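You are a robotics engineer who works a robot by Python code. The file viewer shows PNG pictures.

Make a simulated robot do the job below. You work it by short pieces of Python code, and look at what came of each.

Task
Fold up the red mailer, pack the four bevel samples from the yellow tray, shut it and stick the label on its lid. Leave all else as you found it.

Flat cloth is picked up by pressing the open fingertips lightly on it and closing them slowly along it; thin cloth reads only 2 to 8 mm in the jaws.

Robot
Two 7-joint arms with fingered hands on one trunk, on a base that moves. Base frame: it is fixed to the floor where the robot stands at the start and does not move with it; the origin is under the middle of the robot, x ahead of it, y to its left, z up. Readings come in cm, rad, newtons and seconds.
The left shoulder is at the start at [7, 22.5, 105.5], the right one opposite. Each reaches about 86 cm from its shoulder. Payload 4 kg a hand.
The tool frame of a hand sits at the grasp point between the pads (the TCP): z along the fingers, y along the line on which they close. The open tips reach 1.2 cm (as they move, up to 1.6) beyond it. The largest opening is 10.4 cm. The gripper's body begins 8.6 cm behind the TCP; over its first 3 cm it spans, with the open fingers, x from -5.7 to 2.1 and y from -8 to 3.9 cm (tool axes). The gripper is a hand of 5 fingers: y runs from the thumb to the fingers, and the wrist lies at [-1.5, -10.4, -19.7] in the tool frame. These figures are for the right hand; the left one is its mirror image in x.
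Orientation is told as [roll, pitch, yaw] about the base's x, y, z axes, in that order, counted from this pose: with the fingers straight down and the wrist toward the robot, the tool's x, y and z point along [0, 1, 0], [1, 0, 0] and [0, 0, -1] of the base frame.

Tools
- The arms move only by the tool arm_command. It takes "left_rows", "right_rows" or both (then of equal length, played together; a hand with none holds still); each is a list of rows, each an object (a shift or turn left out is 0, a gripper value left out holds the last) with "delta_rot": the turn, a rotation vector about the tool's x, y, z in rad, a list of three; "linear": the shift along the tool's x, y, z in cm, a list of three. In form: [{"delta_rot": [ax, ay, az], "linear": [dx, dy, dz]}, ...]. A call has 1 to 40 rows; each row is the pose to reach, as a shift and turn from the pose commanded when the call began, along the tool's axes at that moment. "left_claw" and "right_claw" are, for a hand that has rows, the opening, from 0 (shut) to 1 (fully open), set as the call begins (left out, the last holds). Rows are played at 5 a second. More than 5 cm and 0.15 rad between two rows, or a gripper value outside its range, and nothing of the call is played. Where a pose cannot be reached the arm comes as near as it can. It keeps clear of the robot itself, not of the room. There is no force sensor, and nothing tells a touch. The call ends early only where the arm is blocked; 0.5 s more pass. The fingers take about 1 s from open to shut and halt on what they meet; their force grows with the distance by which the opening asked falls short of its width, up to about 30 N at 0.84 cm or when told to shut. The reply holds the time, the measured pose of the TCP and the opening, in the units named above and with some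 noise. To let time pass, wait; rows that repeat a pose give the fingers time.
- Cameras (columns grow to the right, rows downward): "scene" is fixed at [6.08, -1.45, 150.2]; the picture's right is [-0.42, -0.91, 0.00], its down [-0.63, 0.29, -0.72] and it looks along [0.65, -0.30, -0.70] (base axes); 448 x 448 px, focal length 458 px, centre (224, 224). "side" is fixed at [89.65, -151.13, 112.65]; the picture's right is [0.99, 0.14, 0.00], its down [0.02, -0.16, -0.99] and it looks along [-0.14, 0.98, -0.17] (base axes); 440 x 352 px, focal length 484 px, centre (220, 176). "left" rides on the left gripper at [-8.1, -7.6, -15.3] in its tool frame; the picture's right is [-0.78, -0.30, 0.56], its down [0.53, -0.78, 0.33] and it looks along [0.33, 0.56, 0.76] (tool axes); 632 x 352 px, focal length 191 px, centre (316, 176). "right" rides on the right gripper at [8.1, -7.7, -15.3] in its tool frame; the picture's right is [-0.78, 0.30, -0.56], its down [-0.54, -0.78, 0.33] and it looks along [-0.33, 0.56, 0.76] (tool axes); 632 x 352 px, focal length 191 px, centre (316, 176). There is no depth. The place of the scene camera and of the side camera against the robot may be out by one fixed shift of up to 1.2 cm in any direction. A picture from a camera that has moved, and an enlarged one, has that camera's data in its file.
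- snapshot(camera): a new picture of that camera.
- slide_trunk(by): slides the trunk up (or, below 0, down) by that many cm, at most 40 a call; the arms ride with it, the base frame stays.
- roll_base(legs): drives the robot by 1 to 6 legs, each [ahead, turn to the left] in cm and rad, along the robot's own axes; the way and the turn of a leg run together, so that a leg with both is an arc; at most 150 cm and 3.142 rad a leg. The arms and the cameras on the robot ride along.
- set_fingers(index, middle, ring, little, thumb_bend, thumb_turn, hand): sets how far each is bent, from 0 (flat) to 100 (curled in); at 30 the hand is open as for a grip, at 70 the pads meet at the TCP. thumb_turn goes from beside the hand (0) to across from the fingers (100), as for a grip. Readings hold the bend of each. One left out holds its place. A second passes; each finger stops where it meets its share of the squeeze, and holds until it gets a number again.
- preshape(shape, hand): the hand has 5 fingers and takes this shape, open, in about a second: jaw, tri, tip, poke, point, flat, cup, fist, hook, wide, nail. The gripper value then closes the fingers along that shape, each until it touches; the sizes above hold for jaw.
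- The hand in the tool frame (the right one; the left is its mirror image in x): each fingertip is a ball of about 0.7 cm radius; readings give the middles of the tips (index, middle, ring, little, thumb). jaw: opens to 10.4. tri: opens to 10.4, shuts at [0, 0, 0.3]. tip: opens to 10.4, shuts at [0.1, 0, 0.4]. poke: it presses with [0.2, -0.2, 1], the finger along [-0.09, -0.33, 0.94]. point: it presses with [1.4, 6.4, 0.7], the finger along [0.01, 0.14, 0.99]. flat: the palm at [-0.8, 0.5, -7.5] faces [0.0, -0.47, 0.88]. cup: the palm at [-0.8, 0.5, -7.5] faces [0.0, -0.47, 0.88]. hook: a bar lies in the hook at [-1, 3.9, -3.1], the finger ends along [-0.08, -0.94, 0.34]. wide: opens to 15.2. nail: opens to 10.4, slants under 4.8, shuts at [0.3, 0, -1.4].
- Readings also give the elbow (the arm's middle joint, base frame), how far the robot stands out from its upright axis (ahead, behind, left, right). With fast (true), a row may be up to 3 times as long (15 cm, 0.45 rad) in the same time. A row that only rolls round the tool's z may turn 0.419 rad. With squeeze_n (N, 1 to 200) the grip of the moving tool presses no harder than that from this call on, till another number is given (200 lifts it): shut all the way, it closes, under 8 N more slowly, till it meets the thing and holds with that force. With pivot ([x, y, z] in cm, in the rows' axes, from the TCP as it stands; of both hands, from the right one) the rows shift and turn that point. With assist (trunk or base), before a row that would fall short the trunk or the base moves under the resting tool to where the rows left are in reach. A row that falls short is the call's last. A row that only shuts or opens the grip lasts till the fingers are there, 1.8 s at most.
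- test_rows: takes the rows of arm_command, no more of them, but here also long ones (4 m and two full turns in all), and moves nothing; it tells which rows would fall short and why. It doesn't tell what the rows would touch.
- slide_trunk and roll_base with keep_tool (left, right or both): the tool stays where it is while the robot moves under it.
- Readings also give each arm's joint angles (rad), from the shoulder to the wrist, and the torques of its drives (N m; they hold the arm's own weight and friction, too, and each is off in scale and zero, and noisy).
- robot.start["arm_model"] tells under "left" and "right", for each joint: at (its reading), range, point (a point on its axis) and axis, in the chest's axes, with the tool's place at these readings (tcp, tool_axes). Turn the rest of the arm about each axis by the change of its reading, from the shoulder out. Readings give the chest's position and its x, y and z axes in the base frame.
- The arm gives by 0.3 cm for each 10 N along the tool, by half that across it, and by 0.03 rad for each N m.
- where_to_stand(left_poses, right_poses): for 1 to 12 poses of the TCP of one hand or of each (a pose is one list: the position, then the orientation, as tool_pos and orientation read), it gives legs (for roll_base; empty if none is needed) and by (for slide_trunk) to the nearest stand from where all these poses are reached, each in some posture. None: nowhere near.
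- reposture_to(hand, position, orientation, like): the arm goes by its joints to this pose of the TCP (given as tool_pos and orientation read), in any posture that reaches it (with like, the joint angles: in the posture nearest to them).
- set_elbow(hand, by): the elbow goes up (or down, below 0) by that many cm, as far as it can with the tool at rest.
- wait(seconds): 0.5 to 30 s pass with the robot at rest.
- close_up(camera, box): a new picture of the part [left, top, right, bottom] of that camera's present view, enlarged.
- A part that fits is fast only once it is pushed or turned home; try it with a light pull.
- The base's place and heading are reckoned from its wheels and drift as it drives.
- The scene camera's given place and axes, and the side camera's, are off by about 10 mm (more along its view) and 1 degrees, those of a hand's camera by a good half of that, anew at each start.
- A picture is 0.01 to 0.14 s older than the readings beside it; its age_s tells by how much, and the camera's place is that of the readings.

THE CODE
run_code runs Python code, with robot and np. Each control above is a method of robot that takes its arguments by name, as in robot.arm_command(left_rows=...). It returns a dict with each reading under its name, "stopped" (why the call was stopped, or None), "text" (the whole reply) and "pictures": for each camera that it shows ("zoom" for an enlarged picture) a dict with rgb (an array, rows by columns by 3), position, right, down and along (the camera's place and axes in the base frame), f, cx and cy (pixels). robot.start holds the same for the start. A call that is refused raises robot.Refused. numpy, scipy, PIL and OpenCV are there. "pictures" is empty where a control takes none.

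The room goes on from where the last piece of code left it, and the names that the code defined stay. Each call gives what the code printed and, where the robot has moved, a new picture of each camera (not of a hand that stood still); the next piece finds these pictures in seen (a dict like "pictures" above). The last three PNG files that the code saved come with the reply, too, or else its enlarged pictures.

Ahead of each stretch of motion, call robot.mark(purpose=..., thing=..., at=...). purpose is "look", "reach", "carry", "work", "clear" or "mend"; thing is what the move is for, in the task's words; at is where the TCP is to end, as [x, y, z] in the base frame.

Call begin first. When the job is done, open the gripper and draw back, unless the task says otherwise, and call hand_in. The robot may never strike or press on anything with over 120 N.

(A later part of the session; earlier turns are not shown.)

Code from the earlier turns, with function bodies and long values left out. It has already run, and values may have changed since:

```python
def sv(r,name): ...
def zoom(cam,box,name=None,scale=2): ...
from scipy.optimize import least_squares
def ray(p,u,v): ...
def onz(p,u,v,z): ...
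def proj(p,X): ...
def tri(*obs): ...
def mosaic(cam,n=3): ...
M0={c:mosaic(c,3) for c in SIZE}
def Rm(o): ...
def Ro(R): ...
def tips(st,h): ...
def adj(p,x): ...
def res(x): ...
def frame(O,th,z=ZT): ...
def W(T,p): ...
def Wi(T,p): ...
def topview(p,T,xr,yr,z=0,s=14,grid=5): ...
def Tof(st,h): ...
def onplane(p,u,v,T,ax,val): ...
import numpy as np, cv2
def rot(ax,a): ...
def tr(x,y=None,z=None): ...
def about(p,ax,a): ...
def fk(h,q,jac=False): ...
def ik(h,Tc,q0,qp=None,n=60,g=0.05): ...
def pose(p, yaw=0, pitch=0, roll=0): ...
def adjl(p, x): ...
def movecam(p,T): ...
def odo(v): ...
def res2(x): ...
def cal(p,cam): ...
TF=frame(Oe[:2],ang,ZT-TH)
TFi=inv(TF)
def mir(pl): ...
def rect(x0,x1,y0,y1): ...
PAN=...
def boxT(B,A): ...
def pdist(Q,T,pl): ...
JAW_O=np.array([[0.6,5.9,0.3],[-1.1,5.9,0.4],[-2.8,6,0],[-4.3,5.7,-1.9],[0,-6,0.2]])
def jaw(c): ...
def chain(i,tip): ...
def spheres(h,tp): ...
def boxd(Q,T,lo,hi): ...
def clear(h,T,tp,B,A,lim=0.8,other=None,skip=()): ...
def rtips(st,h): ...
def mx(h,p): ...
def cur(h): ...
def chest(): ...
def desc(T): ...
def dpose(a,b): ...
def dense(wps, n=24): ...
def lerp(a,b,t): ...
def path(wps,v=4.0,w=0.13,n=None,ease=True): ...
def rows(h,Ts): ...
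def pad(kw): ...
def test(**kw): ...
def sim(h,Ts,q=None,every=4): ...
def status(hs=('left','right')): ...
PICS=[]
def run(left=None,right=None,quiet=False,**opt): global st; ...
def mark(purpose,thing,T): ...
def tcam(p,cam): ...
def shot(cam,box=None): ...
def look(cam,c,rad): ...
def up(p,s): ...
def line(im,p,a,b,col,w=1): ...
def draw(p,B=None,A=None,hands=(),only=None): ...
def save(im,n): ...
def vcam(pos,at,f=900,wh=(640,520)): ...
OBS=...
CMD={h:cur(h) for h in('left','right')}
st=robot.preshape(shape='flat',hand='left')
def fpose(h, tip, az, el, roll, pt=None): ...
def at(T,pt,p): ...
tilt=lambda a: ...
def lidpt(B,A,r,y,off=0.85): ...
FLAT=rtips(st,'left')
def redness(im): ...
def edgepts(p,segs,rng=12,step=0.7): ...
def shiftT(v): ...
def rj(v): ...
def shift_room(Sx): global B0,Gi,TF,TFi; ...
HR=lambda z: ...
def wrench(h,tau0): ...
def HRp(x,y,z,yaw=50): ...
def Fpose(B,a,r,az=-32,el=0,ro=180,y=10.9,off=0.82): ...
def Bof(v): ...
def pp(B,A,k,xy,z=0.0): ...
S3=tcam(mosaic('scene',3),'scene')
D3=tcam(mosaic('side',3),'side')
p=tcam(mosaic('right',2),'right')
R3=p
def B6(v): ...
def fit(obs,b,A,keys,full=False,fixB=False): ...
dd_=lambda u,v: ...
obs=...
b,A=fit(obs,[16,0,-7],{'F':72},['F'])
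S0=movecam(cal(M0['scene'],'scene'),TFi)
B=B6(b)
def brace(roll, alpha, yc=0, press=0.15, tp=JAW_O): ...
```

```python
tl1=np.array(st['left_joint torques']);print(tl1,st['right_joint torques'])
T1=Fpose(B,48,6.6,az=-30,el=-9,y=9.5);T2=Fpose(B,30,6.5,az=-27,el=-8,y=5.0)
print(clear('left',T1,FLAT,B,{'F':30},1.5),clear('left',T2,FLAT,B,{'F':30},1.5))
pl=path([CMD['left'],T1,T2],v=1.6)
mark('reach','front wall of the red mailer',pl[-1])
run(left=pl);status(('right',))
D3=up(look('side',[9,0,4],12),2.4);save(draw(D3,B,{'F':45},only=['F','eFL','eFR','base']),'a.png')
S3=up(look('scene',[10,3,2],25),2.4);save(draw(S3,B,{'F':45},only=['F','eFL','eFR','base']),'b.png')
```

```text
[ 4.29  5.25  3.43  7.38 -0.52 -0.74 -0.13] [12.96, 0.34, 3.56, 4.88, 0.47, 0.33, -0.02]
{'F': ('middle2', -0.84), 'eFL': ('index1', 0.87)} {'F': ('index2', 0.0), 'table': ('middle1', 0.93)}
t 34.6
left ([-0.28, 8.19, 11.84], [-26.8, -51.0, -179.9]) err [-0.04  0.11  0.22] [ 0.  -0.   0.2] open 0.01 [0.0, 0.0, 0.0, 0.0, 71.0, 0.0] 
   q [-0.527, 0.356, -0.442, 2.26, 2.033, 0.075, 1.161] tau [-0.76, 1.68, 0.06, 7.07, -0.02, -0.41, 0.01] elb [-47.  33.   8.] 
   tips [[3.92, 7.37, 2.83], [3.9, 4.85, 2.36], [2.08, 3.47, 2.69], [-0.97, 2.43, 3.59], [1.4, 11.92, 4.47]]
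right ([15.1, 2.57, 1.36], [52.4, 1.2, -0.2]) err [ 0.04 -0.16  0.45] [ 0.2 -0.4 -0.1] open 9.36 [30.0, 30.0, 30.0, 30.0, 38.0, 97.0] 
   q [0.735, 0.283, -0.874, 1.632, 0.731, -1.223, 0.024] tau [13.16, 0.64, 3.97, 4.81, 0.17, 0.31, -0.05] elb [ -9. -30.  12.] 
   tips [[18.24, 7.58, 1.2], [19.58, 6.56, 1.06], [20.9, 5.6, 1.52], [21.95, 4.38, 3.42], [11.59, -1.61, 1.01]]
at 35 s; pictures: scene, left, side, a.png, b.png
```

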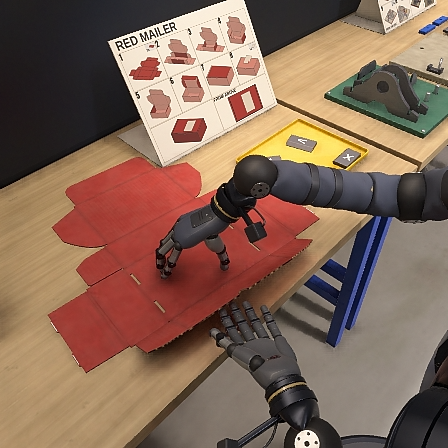

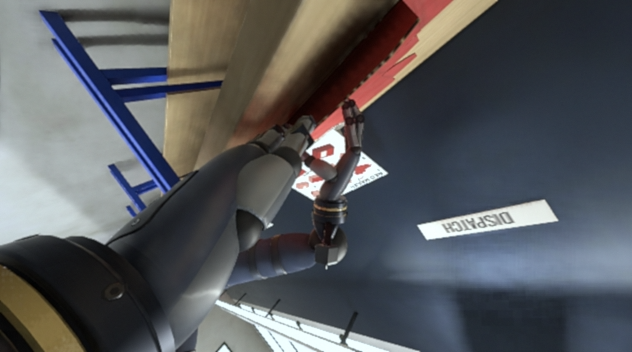

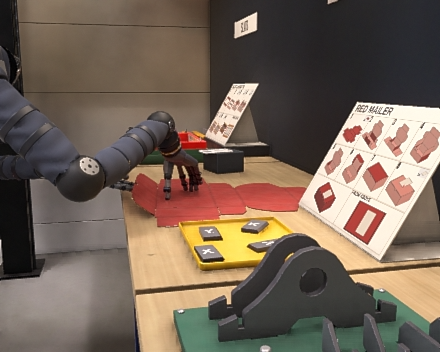

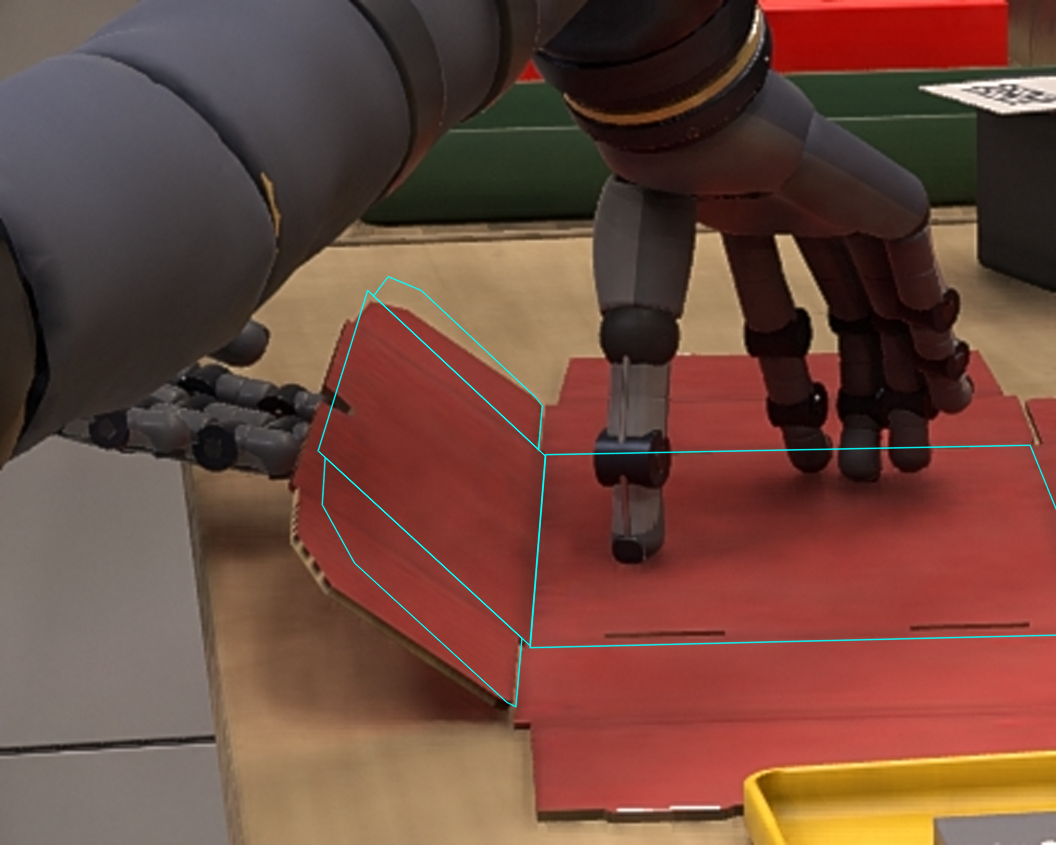

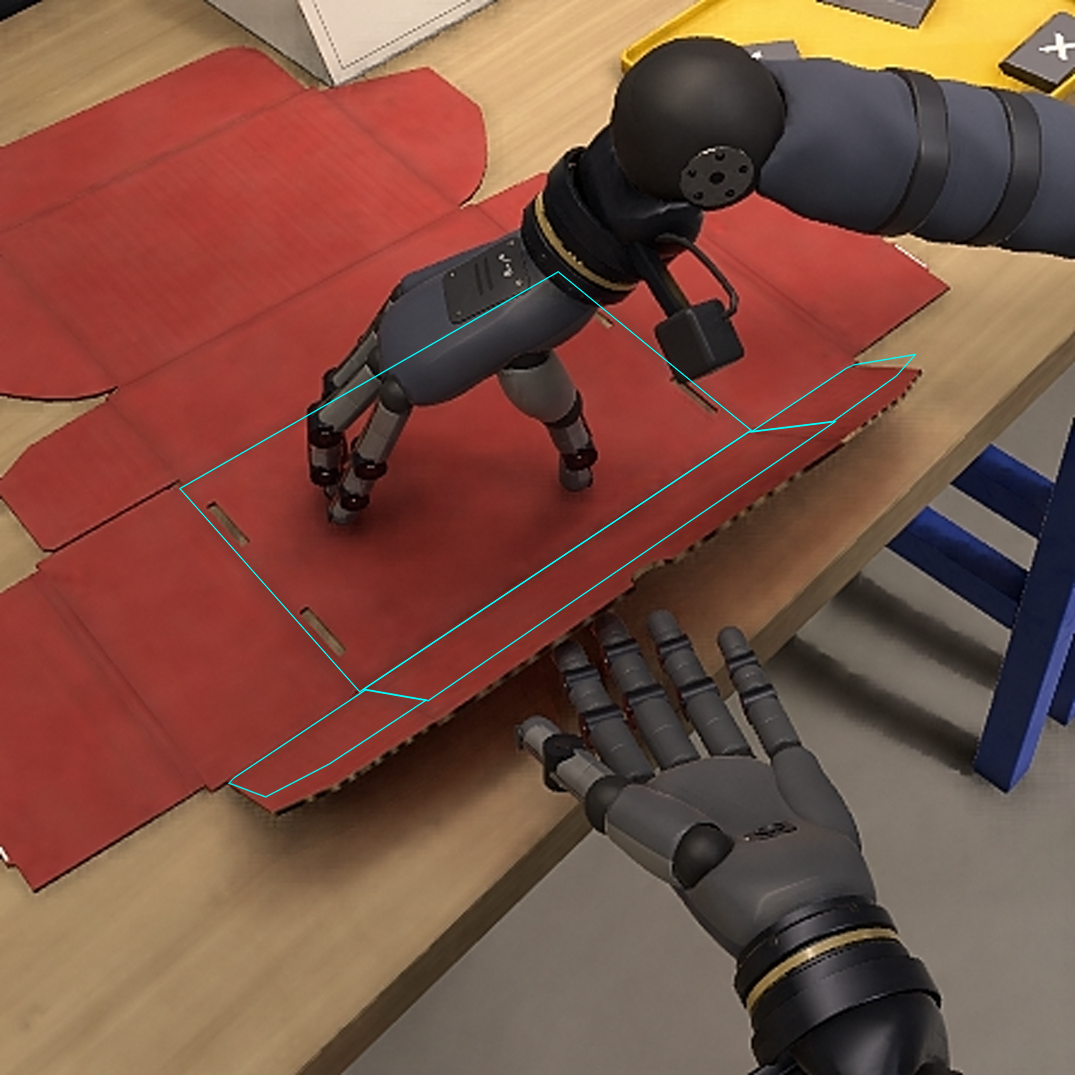

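```python
obs=[(S3,'iL',(-7.08,27.62),(36,891)),(S3,'iR',(-7.08,-27.62),(949,287)),(S3,'eKL',(8.25,19.03),(45,549)),(S3,'eFL',(-13.4,19.03),(273,812)),(S3,'eFR',(-13.4,-19.03),(920,371)),(D3,'eFR',(-13.4,-19.03),(328,588)),(D3,'F',(-15.25,-11.85),(291,486)),(D3,'iR',(-7.08,-27.62),(539,815))]
b,A=fit(obs,b,{'F':37},['F']);B=B6(b)
print(clear('left',cur('left'),rtips(st,'left'),B,A,1.5),clear('right',cur('right'),rtips(st,'right'),B,A,1.5))
save(up(look('left',W(cur('left'),mx('left',FLAT[0])),5),2)['rgb'],'a.png')
save(up(look('side',[16,3,1],5),2.4)['rgb'],'b.png')
save(up(look('right',[4,6,3],8),2)['rgb'],'c.png')
```

```text
b [17.06  0.63 -7.26  0.    0.    0.  ] {'F': 36.1} res mm [-0.8, -0.7, 0.3, 0.2, 0.2, 1.1, -0.1, 0.5, 1.0, -0.2, 0.9, 0.5, -0.0, -0.3, 0.2, 0.4]
{'F': ('index2', 0.65), 'table': ('middle1', 1.4)} {'base': ('thumb2', 0.01), 'table': ('thumb2', 0.21)}
at 38 s; pictures: a.png, b.png, c.png
```

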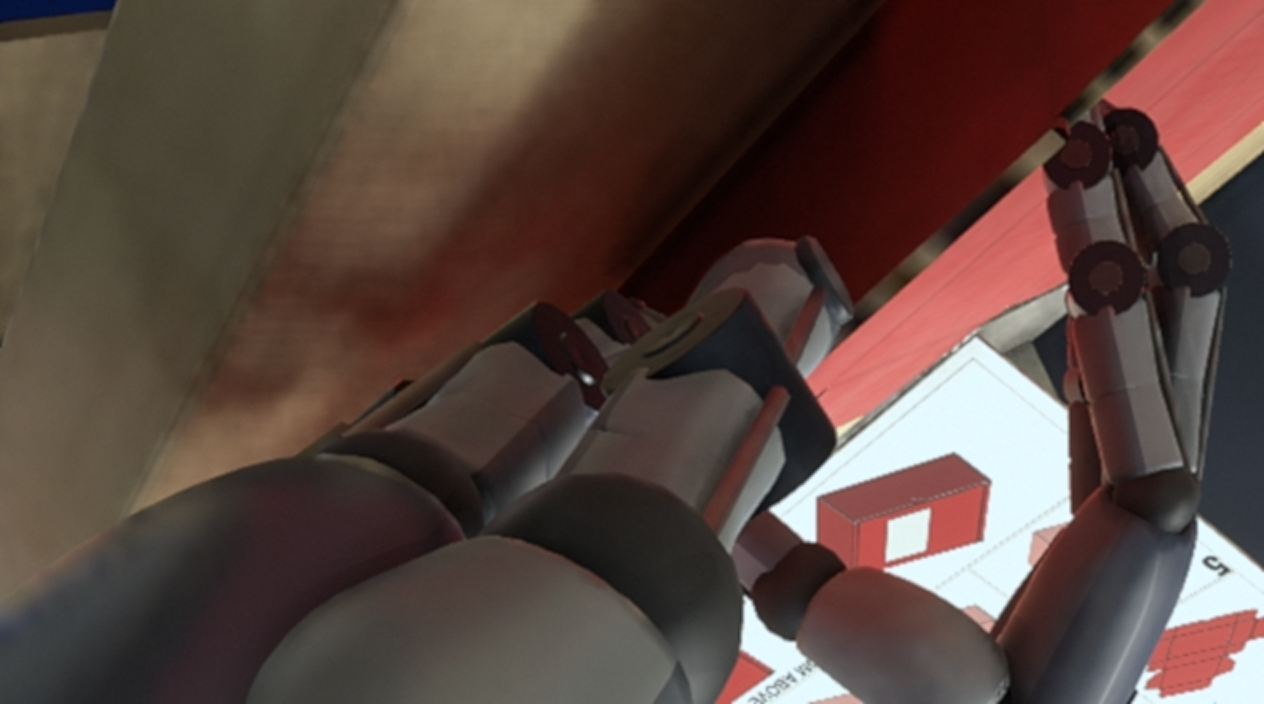

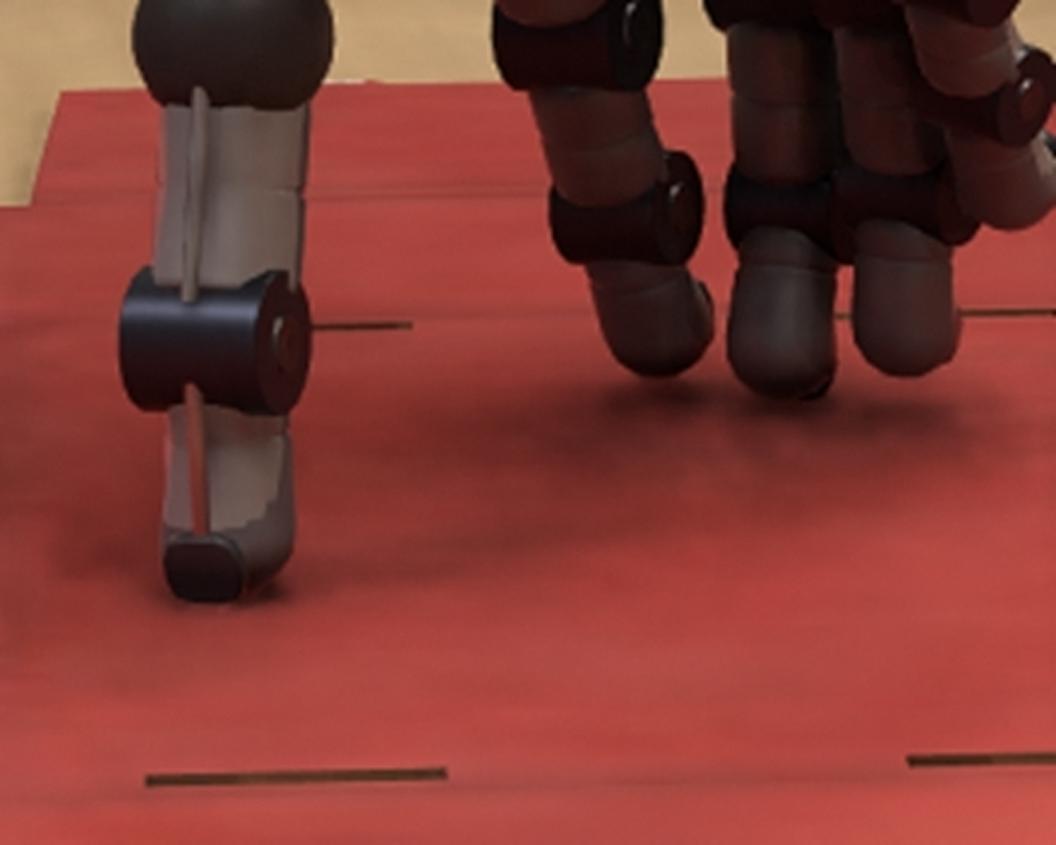

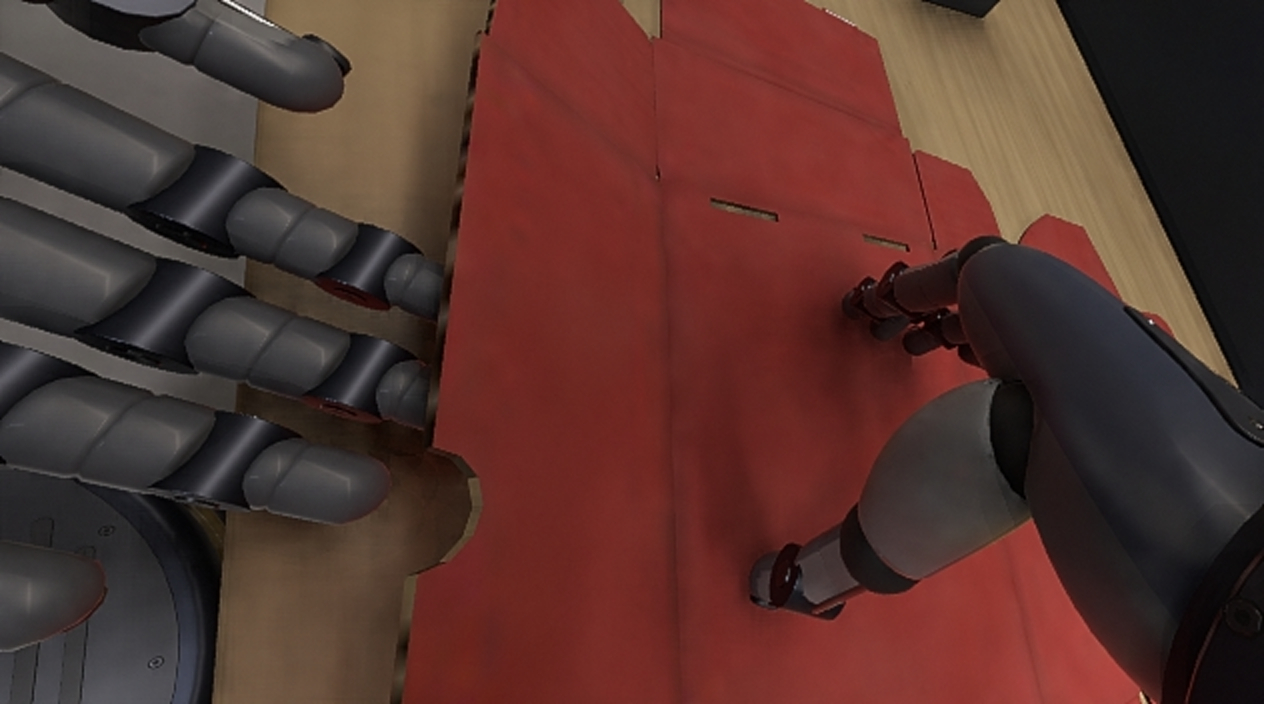

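```python
def hold(h,x,y,yaw,roll=0,press=0.7,tp=None,rt=0.78):
    # fingertips and thumb together on the base (box frame), then pressed in
    tp=mx(h,JAW_O if tp is None else tp)
    def f(v):
        t=W(pose([x,y,v[0]],yaw,v[1],roll),tp);return [t[4,2]-0.2-rt,t[:4,2].min()-0.2-0.78]
    v=least_squares(f,[1.3,0]).x;return pose([x,y,v[0]-press],yaw,v[1],roll)
tp=JAW_O.copy();tp[4]=[0,-5.7,0.3]
H2=B@hold('right',0.8,3.0,88,8,0.75,tp);print(desc(H2))
for a in(122,140,160):print(a,clear('right',tr(0,0,0.7)@H2,JAW_O,B,{'F':a},2,skip=('base','table')))
def Fp(B,a,y=4.2,r=6.5): return Fpose(B,a,r,az=-27,el=min(-8-(a-30)/10,-(a-90)-8),y=y)
for a in(36,60,90,105,122,140):
    T=Fp(B,a);print(a,clear('left',T,FLAT,B,{'F':a},3,other=('right',H2,JAW_O)))
pr=path([CMD['right'],tr(0,0,1.7)@lerp(CMD['right'],H2,0.15),tr(0,0,1.8)@lerp(CMD['right'],H2,0.9),H2],v=2,w=0.12)
mark('reach','base of the red mailer',pr[-1])
run(right=pr,right_claw=1.0)
print(st['right_fingertips'])
```

```text
([18.24, 3.5, 0.65], [80.7, 1.2, 8.0])
122 {}
140 {'F': ('index0', 1.47)}
160 {'F': ('index1', 0.09)}
36 {'F': ('index2', -0.0), 'table': ('middle1', 1.56)}
60 {'F': ('index2', -0.0)}
90 {'F': ('middle2', -0.06)}
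105 {'F': ('middle2', -0.18)}
122 {'F': ('middle2', -0.3)}
140 {'base': ('middle2', 2.76), 'F': ('middle2', -0.48), 'table': ('middle2', 2.96), 'hand': ('thumb2', 2.93)}
t 40.0
right ([18.24, 3.49, 1.33], [80.7, 2.3, 7.7]) err [ 0.   -0.01  0.67] [ 1.  -0.4 -0. ] open 9.81 [30.0, 31.0, 30.0, 30.0, 33.0, 97.0] 
   q [0.925, 0.154, -0.826, 1.105, 1.278, -1.307, -0.747] tau [14.09, 0.09, 2.46, 3.84, -0.06, 0.22, -0.05] elb [ -5. -26.  17.] 
   tips [[18.58, 9.39, 1.36], [20.12, 9.05, 1.04], [21.88, 8.92, 1.22], [23.62, 8.29, 2.88], [17.27, -2.46, 0.87]]
[[0.58, 5.88, 0.28], [-1.02, 5.77, 0.38], [-2.74, 5.94, -0.03], [-4.32, 5.66, -1.93], [-0.03, -6.04, 0.21]]
at 40 s; pictures: scene, right, side
```

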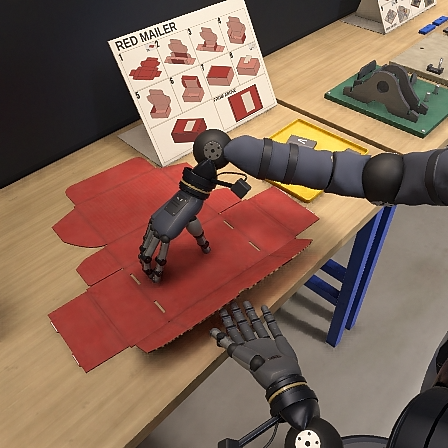

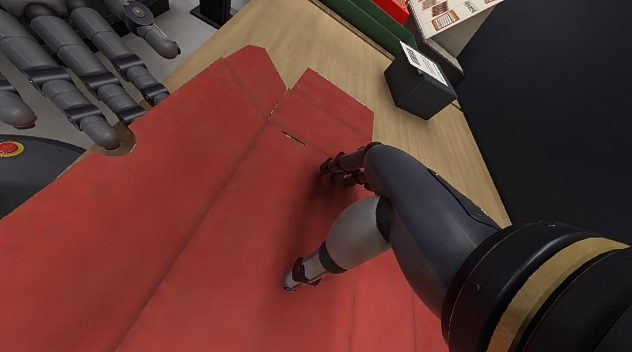

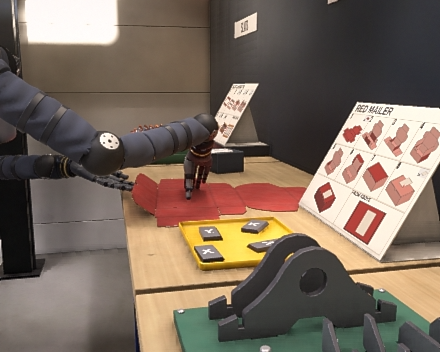

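```python
def touch(h,T,tp,B,A,k,gap=0.0,keys=None):
    # shift the pose along panel k's normal until the hand just touches it from the outer side
    Ts=boxT(B,A);n=Ts[k][:3,2];C,Rr,N=spheres(h,tp)
    for it in range(3):
        d=min((pdist(W(tr(-n*2)@T,C),Ts[kk],PAN[kk][3])-Rr).min() for kk in(keys or[k]))-2
        T=tr(n*(d-gap))@T
    return T
Fq=lambda a,gap=0:touch('left',Fp(B,a),FLAT,B,{'F':a},'F',gap)
pl=path([CMD['left']]+[Fq(a) for a in(45,60,75,90)],v=1.5)
mark('work','front wall of the red mailer',pl[-1])
run(left=pl);status(('right',))
D3=up(look('side',[12,0,4],14),2.4);save(draw(D3,B,{'F':90}),'a.png')
S3=up(look('scene',[12,3,2],25),2.4);save(draw(S3,B,{'F':90}),'b.png')
```

```text
t 41.8
left ([5.3, 6.26, 15.92], [-27.3, -57.9, 179.8]) err [-0.44  0.04 -0.05] [ 0.3  0.9 -0.1] open 9.6 [0.0, 0.0, 0.0, 0.0, 71.0, 0.0] 
   q [-0.016, 0.613, -0.785, 2.347, 2.573, 0.627, 0.942] tau [6.22, 2.71, 3.56, 6.71, -0.9, -1.05, -0.18] elb [-32.  40.   7.] 
   tips [[8.52, 5.78, 6.49], [8.23, 3.47, 5.83], [6.62, 2.01, 6.34], [3.68, 0.94, 7.51], [6.19, 10.37, 8.61]]
right ([18.31, 3.49, 1.35], [80.8, 2.1, 7.5]) err [ 0.08 -0.01  0.69] [ 0.8 -0.6  0. ] open 9.59 [30.0, 29.0, 30.0, 30.0, 36.0, 97.0] 
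   q [0.927, 0.154, -0.826, 1.107, 1.274, -1.309, -0.745] tau [14.2, -1.37, 1.84, 3.81, 0.4, -0.22, 0.05] elb [ -5. -26.  17.] 
   tips [[18.65, 9.4, 1.36], [20.4, 9.39, 1.14], [21.95, 8.93, 1.24], [23.69, 8.3, 2.9], [17.42, -2.36, 1.05]]
at 42 s; pictures: scene, left, side, a.png, b.png
```

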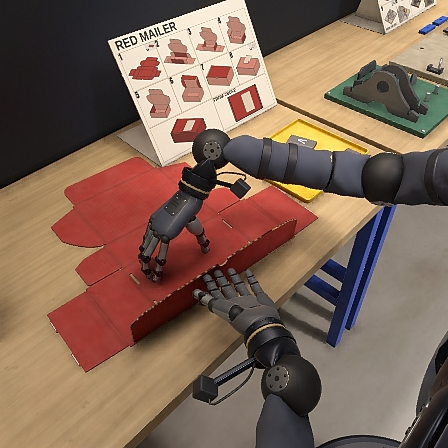

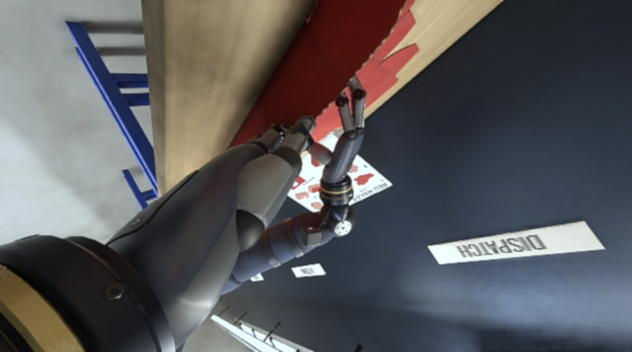

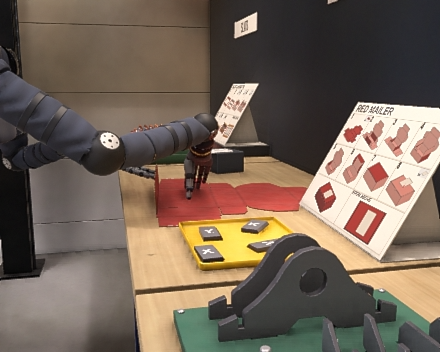

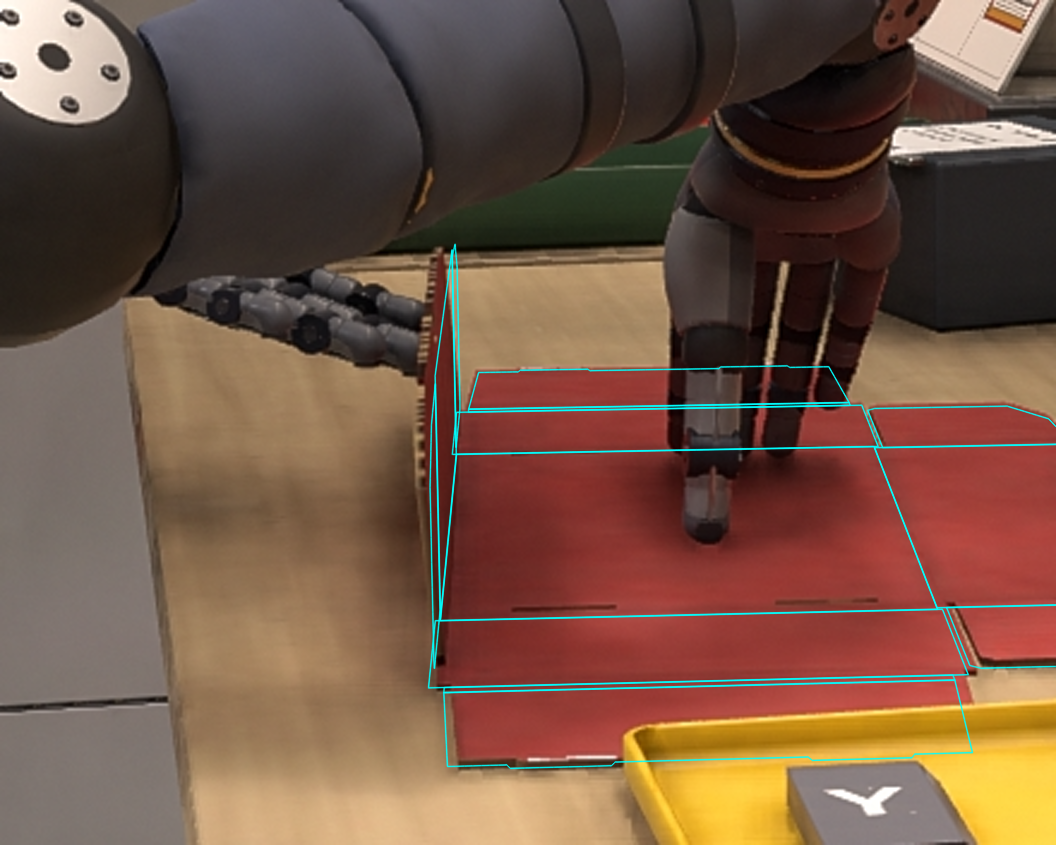

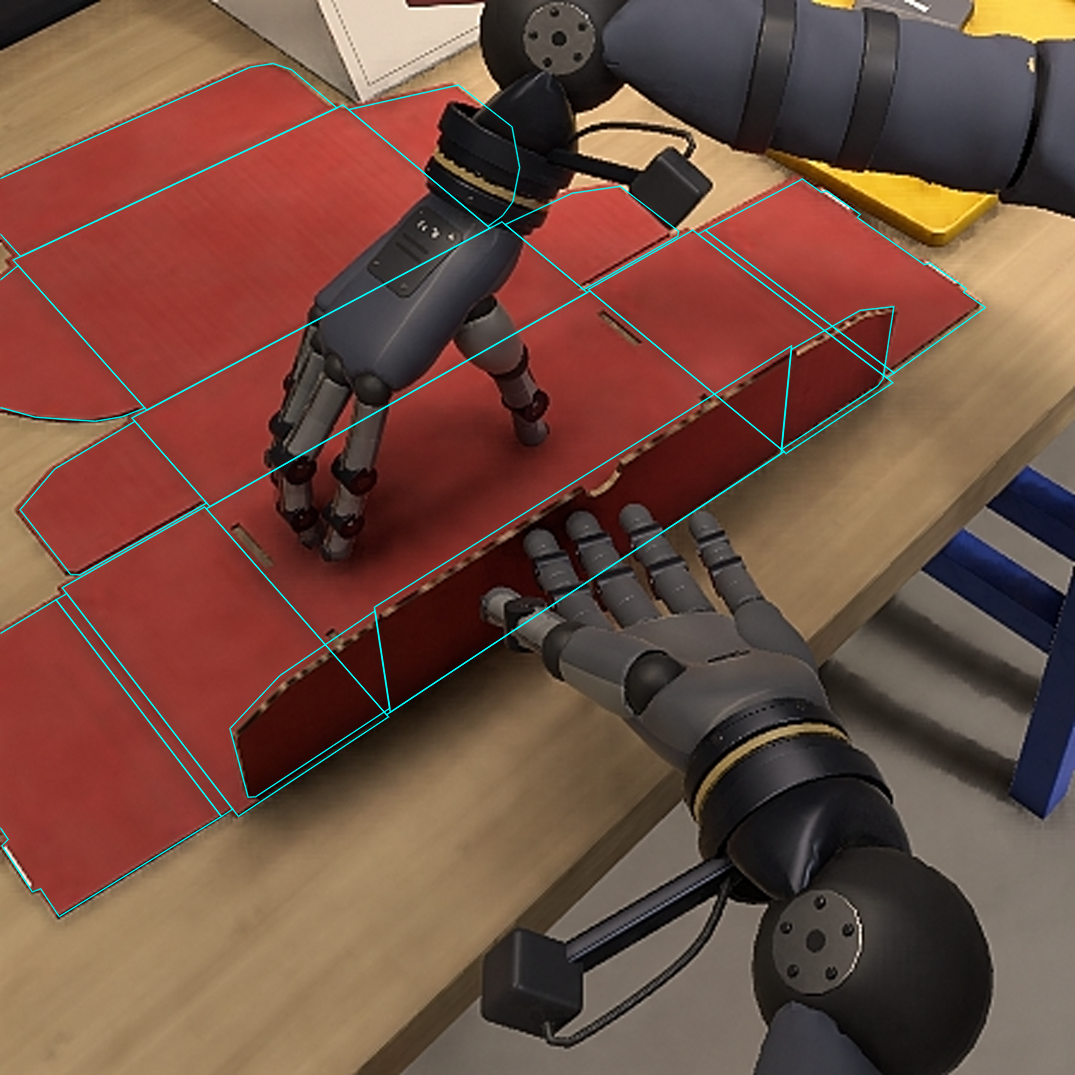

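```python
b[0]+=0.2;B=B6(b)
pl=path([CMD['left']]+[Fq(a) for a in(102,114,127)],v=1.6,w=0.12)
run(left=pl)
D3a=up(look('side',[12,0,4],12),2.4);save(draw(D3a,B,{'F':122},only=['F','eFL','eFR','base']),'a.png')
print(clear('left',cur('left'),rtips(st,'left'),B,{'F':122},1.5),wrench('left',np.zeros(7)))
```

```text
t 45.8
left ([9.31, 4.94, 16.48], [-28.2, -70.1, 179.1]) err [-5.17  1.61  0.83] [ -8.5 -15.8  -0.3] open 0.01 [0.0, 1.0, 0.0, 0.0, 71.0, 0.0] 
   q [0.738, 0.778, -1.353, 2.351, 2.883, 1.038, 1.25] tau [10.03, 4.3, 5.84, 2.57, -1.04, 0.05, -0.14] elb [-16.  44.  17.] 
   tips [[10.75, 5.5, 6.42], [10.42, 2.88, 6.11], [8.74, 1.62, 6.47], [6.06, 0.43, 8.07], [8.9, 9.65, 9.64]]
{} [ -0.1 -11.8 -16.5]
at 46 s; pictures: scene, left, side, a.png
```

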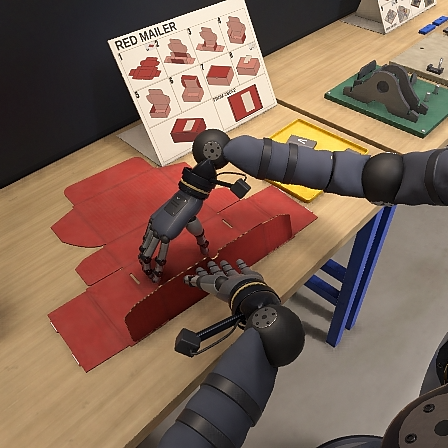

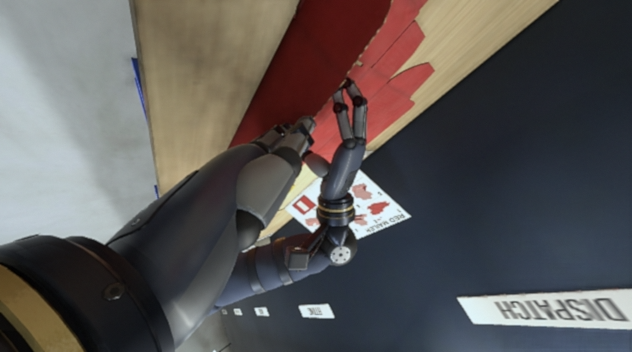

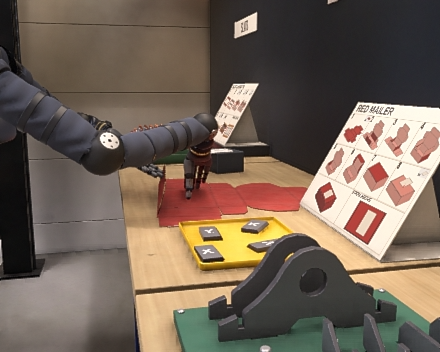

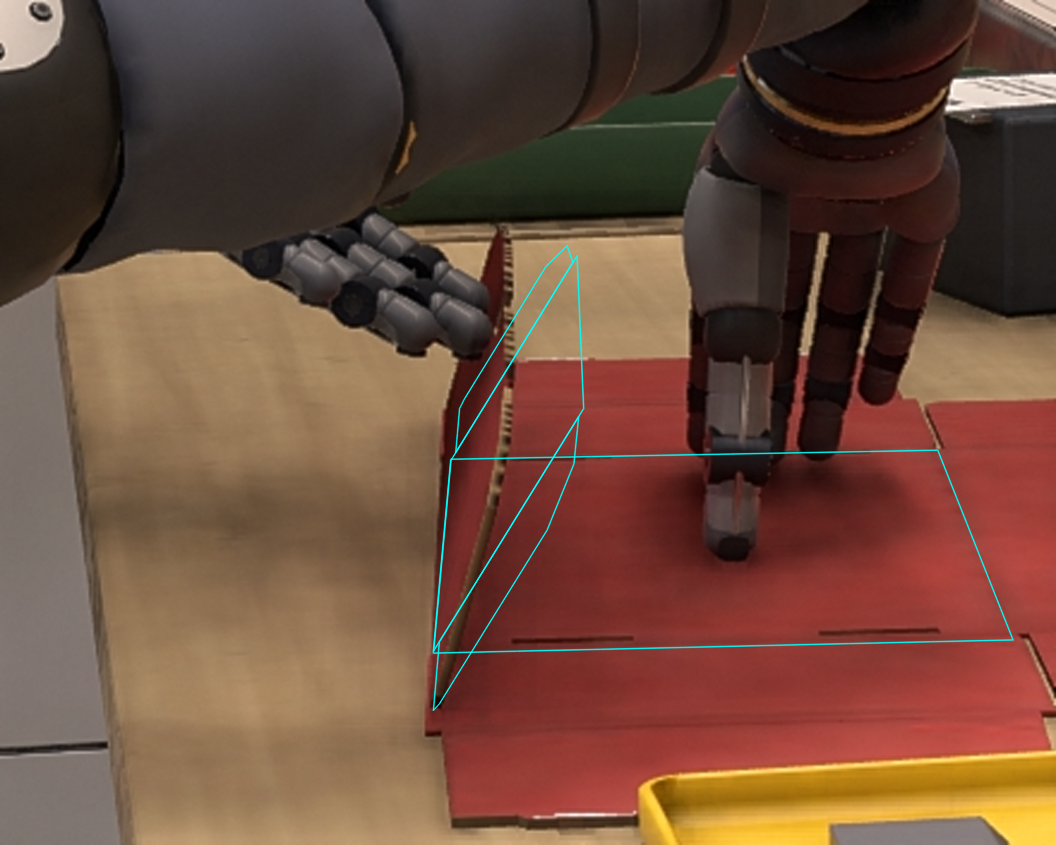

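```python
print(st['text'][:1500]);print(st['stopped'])
Z={'linear':[0,0,0],'delta_rot':[0,0,0]}
r=robot.test_rows(left_rows=[Z]);print(r)
print(tips(st,'left').round(2))
```

```text
time_s: 45.8
left_tool_pos: [53.51, -20.07, 98.52]
left_orientation: [3.126, 1.223, -0.118]
left_opening: 0.01
left_shape: flat
left_bend: [0.0, 1.0, 0.0, 0.0, 71.0, 0.0]
left_fingertips: [[-1.21, 9.8, -2.46], [1.27, 10.41, -1.72], [3.16, 9.77, -2.46], [5.46, 7.65, -3.64], [-4.03, 5.54, -4.7]]
left_joint angles: [0.738, 0.778, -1.353, 2.351, 2.883, 1.038, 1.25]
left_joint torques: [10.03, 4.3, 5.84, 2.57, -1.04, 0.05, -0.14]
left_elbow: [15.32, 7.31, 99.41]
left hand out of reach, approached as far as the arm can: row 4 (row 4: joint 5 at its end (1 is at the shoulder); short by 0.3 cm and 0.017 rad)
right_tool_pos: [62.33, -18.01, 83.35]
right_orientation: [0.133, -0.037, 1.784]
right_opening: 9.53
right_shape: jaw
right_bend: [30.0, 31.0, 30.0, 30.0, 36.0, 97.0]
right_fingertips: [[0.58, 5.88, 0.28], [-1.15, 5.75, 0.39], [-2.74, 5.94, -0.03], [-4.32, 5.66, -1.93], [0.04, -5.6, 0.22]]
right_joint angles: [0.927, 0.152, -0.827, 1.107, 1.274, -1.309, -0.744]
right_joint torques: [13.65, 0.71, 2.14, 3.21, 0.01, -0.24, -0.12]
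right_elbow: [51.92, -53.83, 98.9]
left joints allow a turn about the tool's z of: [5.411, -2.443]
trunk travel left (down, up): [-67.0, 27.0]
robot x, y, heading: [10.2, -42.91, 0.399]
stands out: [65.2, 27.0, 51.2, 34.1]
chest position: [10.09, -43.05, 117.43]
chest axes: [[0.9223, 0.3865, 0.0014], [-0.3865, 0.9223, 0.0002], [-0.0012, -0.0007, 1.0]]
None
{'stopped': None, 'text': 'every row is in reach\nleft fingertips at the last pose, as now bent (base frame): [[55.1, -18.7, 88.6], [55.8, -21.0, 88.0], [54.8, -23.1, 88.5], [52.7, -25.2, 90.2], [51.9, -15.6, 91.7]]', 'every row is in reach': '', 'left fingertips at the last pose, as now bent (base frame)': [[55.1, -18.7, 88.6], [55.8, -21.0, 88.0], [54.8, -23.1, 88.5], [52.7, -25.2, 90.2], [51.9, -15.6, 91.7]], 'pictures': {}}
[[ 54.65 -19.03  88.46]
 [ 55.29 -21.59  88.15]
 [ 54.19 -23.37  88.51]
 [ 52.13 -25.46  90.12]
 [ 51.4  -15.84  91.69]]
at 48 s; pictures: scene, side
```

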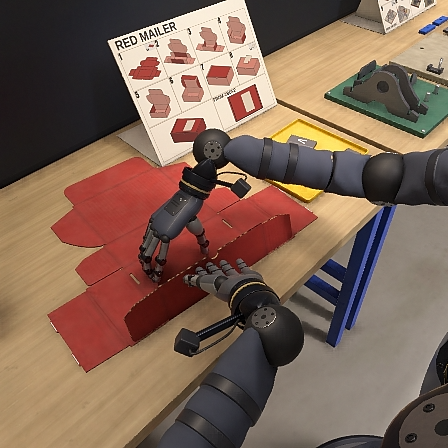

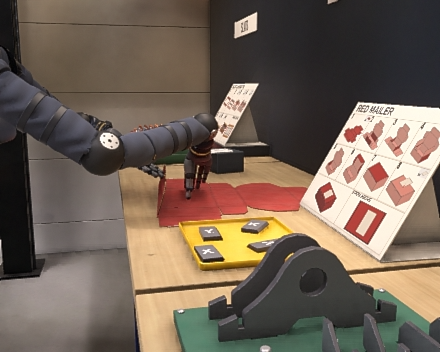

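```python
import re
print(W(TF@pl[3],mx('left',FLAT)).round(1))
CMD['left']=pl[3].copy()
def run(left=None,right=None,quiet=False,check=True,**opt):
    global st
    kw=pad({h:v for h,v in(('left',left),('right',right)) if v is not None});n=len(next(iter(kw.values())))
    if check and n<=40:
        t=robot.test_rows(**{h+'_rows':rows(h,v) for h,v in kw.items()})['text']
        if not t.startswith('every row is in reach'):print('NOT RUN:',t);return False
    for i in range(0,n,40):
        r=robot.arm_command(**{h+'_rows':rows(h,v[i:i+40]) for h,v in kw.items()},**opt);st=r
        PICS.append(r['pictures'])
        odd=[l for l in r['text'].split('\n') if re.search('reach|short|block|back',l)]
        if r['stopped'] or odd:
            print('STOPPED',r['stopped'],odd);m=re.search(r'row (\d+)',' '.join(odd))
            for h,v in kw.items():CMD[h]=v[i+int(m.group(1))-1].copy() if m and not r['stopped'] else cur(h)
            status(tuple(kw));return False
        for h,v in kw.items():CMD[h]=v[i:i+40][-1].copy()
    if not quiet:print('t',st['time_s']);status(tuple(kw))
    return True
def ok(**kw):
    kw=pad(kw);kw={h:v if len(v)<=40 else [v[int(i)] for i in np.linspace(0,len(v)-1,40)] for h,v in kw.items()}
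    t=robot.test_rows(**{h+'_rows':rows(h,v) for h,v in kw.items()})['text'];return 'ok' if t.startswith('every row') else '\n'.join(l for l in t.split('\n') if 'fingertips' not in l)[:420]
print(desc(CMD['left']))
for az,el in[(-27,-27),(-20,-28),(-20,-32),(-12,-32),(-27,-24)]:
    w=[CMD['left']]+[touch('left',Fpose(B,a,6.5,az=-28+(az+28)*t,el=-27.5+(el+27.5)*t,y=4.2),FLAT,B,{'F':a},'F') for a,t in((118,0.5),(128,1))]
    print(az,el,ok(left=path(w,v=1.5,w=0.1)))
```

```text
[[ 55.3 -18.7  88.5]
 [ 55.8 -21.1  87.5]
 [ 54.9 -23.   88.4]
 [ 53.1 -25.2  90.4]
 [ 52.1 -15.5  91.5]]
([10.18, 4.89, 16.35], [-27.0, -70.8, -180.0])
-27 -27 ok
-20 -28 ok
-20 -32 left hand would fall short: row 1, 2 (row 1: joint 5 at its end (1 is at the shoulder); short by 0.5 cm and 0.035 rad; another posture of the arm reaches the last pose; with assist the robot looks for a place from which the rows are in reach)
-12 -32 ok
-27 -24 ok
at 50 s; pictures: scene, left, side
```

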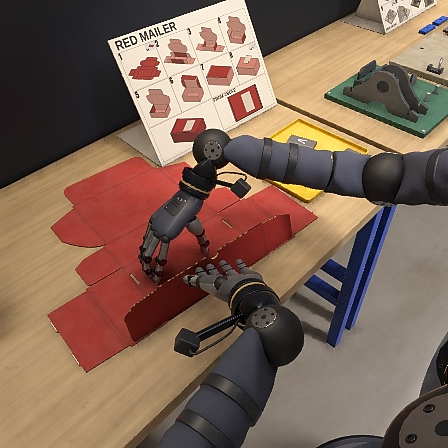

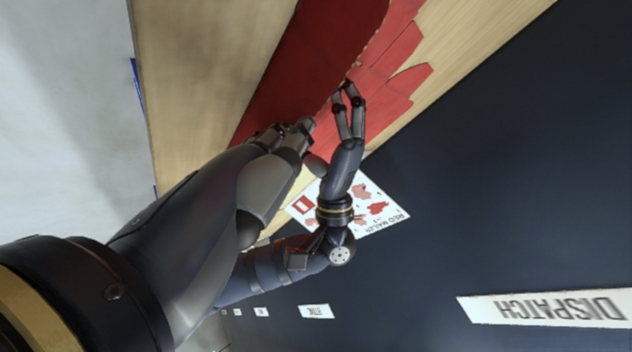

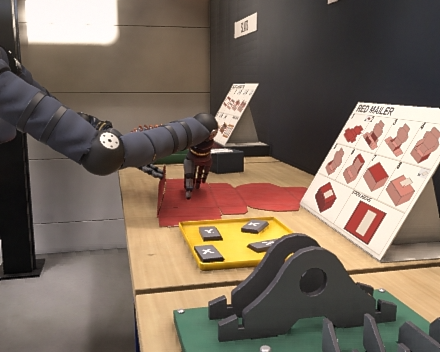

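```python
CMD['left']=lerp(cur('left'),pl[3],0.72)
az,el=-21,-26.5
Fr=lambda a,t=1:touch('left',Fpose(B,a,6.5,az=-28+(az+28)*t,el=-27.5+(el+27.5)*t,y=4.2),FLAT,B,{'F':a},'F')
pl=path([CMD['left'],Fr(118,0.5),Fr(129)],v=1.2,w=0.1)
run(left=pl);print(st['left_fingertips'])
D3a=up(look('side',[12,0,4],12),2.4);save(draw(D3a,B,{'F':122},only=['F','eFL','eFR','base']),'a.png')
```

```text
t 52.9
left ([11.23, 4.78, 16.03], [-21.5, -69.2, 179.7]) err [-0.4   0.15  0.07] [-0.2 -0.2 -0.2] open 9.58 [0.0, 0.0, 0.0, 0.0, 71.0, 0.0] 
   q [0.712, 0.681, -1.332, 2.281, 2.819, 1.145, 1.264] tau [9.43, 2.08, 5.72, 2.99, -1.24, -0.22, -0.05] elb [-15.  42.  15.] 
   tips [[12.55, 5.46, 6.18], [12.64, 3.01, 5.42], [11.17, 1.39, 6.02], [8.61, -0.08, 7.59], [10.42, 9.4, 9.17]]
[[-1.13, 9.55, -2.57], [1.12, 10.61, -1.94], [3.16, 9.77, -2.46], [5.46, 7.65, -3.64], [-4.03, 5.54, -4.7]]
at 53 s; pictures: scene, left, side, a.png
```

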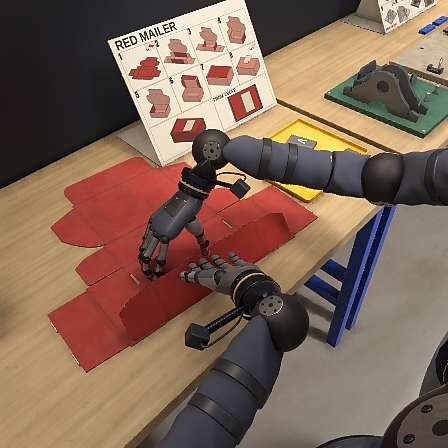

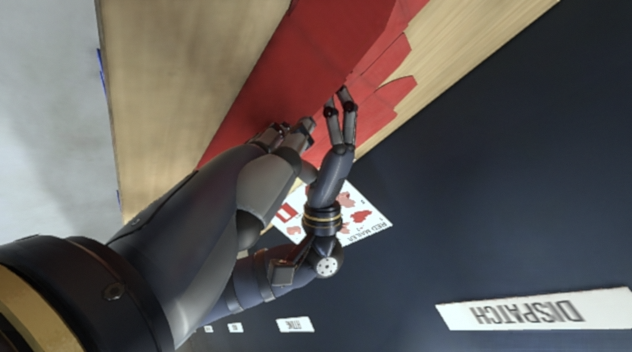

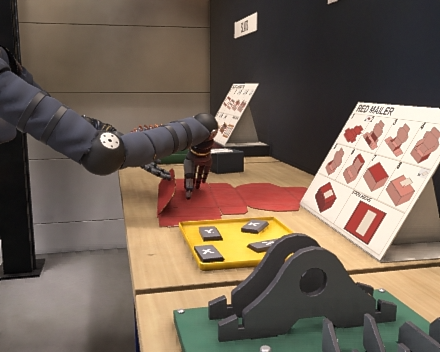

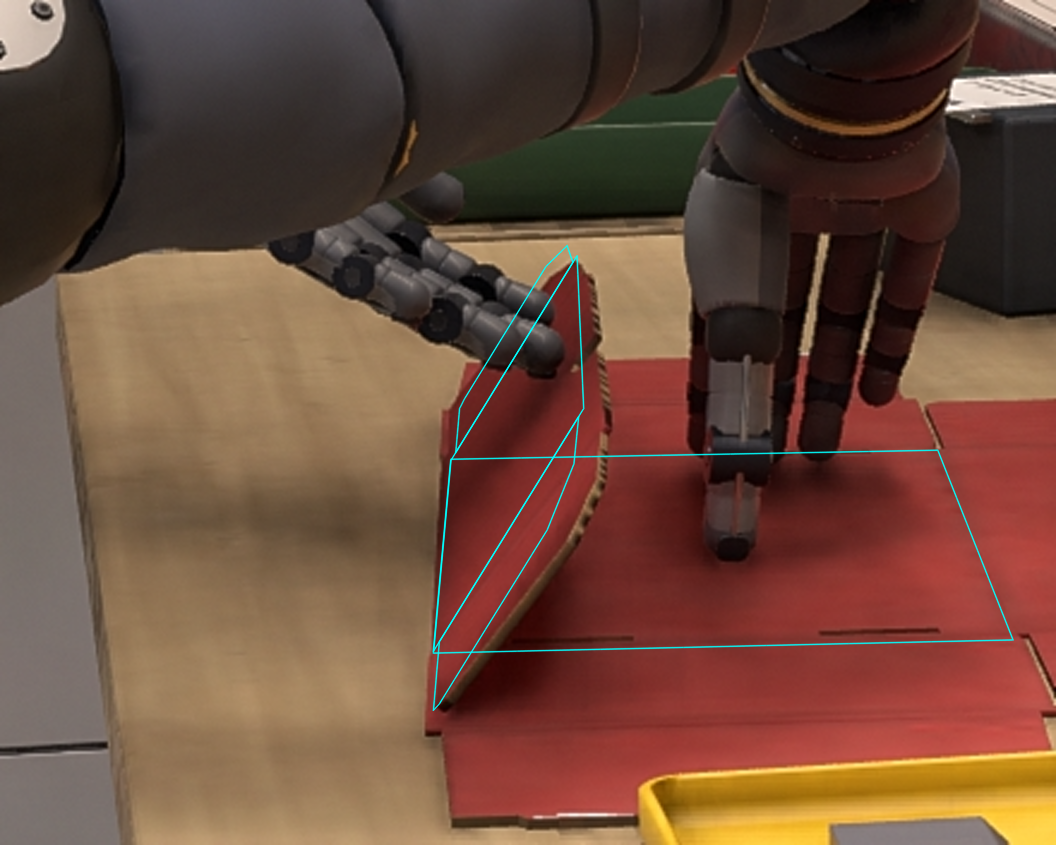

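```python
obs=[(D3a,'eFR',(-13.4,-19.03),(578,540)),(D3a,'F',(-15.25,-11.85),(607,432)),(D3a,'iR',(-7.08,-27.62),(453,823))]
fit(obs,b,{'F':128},['F'],fixB=True)
w=[CMD['left']]+[touch('left',Fpose(B,a,6.5,az=az_,el=el_,y=y_),FLAT,B,{'F':a},'F') for a,az_,el_,y_ in((110,-23,-23,4.2),(90,-28,-17,4.4),(66,-34,-12,5.5))]
pl=path(w,v=2.5,w=0.12);mark('clear','front wall of the red mailer',pl[-1])
run(left=pl)
D3=up(look('side',[12,0,4],12),2.4);save(draw(D3,B,{'F':90},only=['F','eFL','eFR','base']),'a.png')
```

```text
b [17.26  0.63 -7.26  0.    0.    0.  ] {'F': 128.8} res mm [-1.9, 1.2, 1.4, -1.2, -2.4, 0.0]
t 55.4
left ([3.21, 8.48, 14.88], [-33.5, -53.8, -179.6]) err [-0.21  0.06 -0.08] [-0.5 -1.1  0.1] open 0.0 [0.0, 1.0, 0.0, 0.0, 71.0, 0.0] 
   q [0.419, 0.986, -1.344, 2.323, 2.053, 0.721, 1.751] tau [6.17, 6.06, 3.99, 5.53, -0.74, 0.31, -0.09] elb [-25.  49.  17.] 
   tips [[6.98, 7.44, 5.71], [6.53, 5.11, 5.15], [4.61, 3.78, 5.52], [1.5, 3.09, 6.53], [5.04, 12.14, 7.65]]
at 55 s; pictures: scene, left, side, a.png
```

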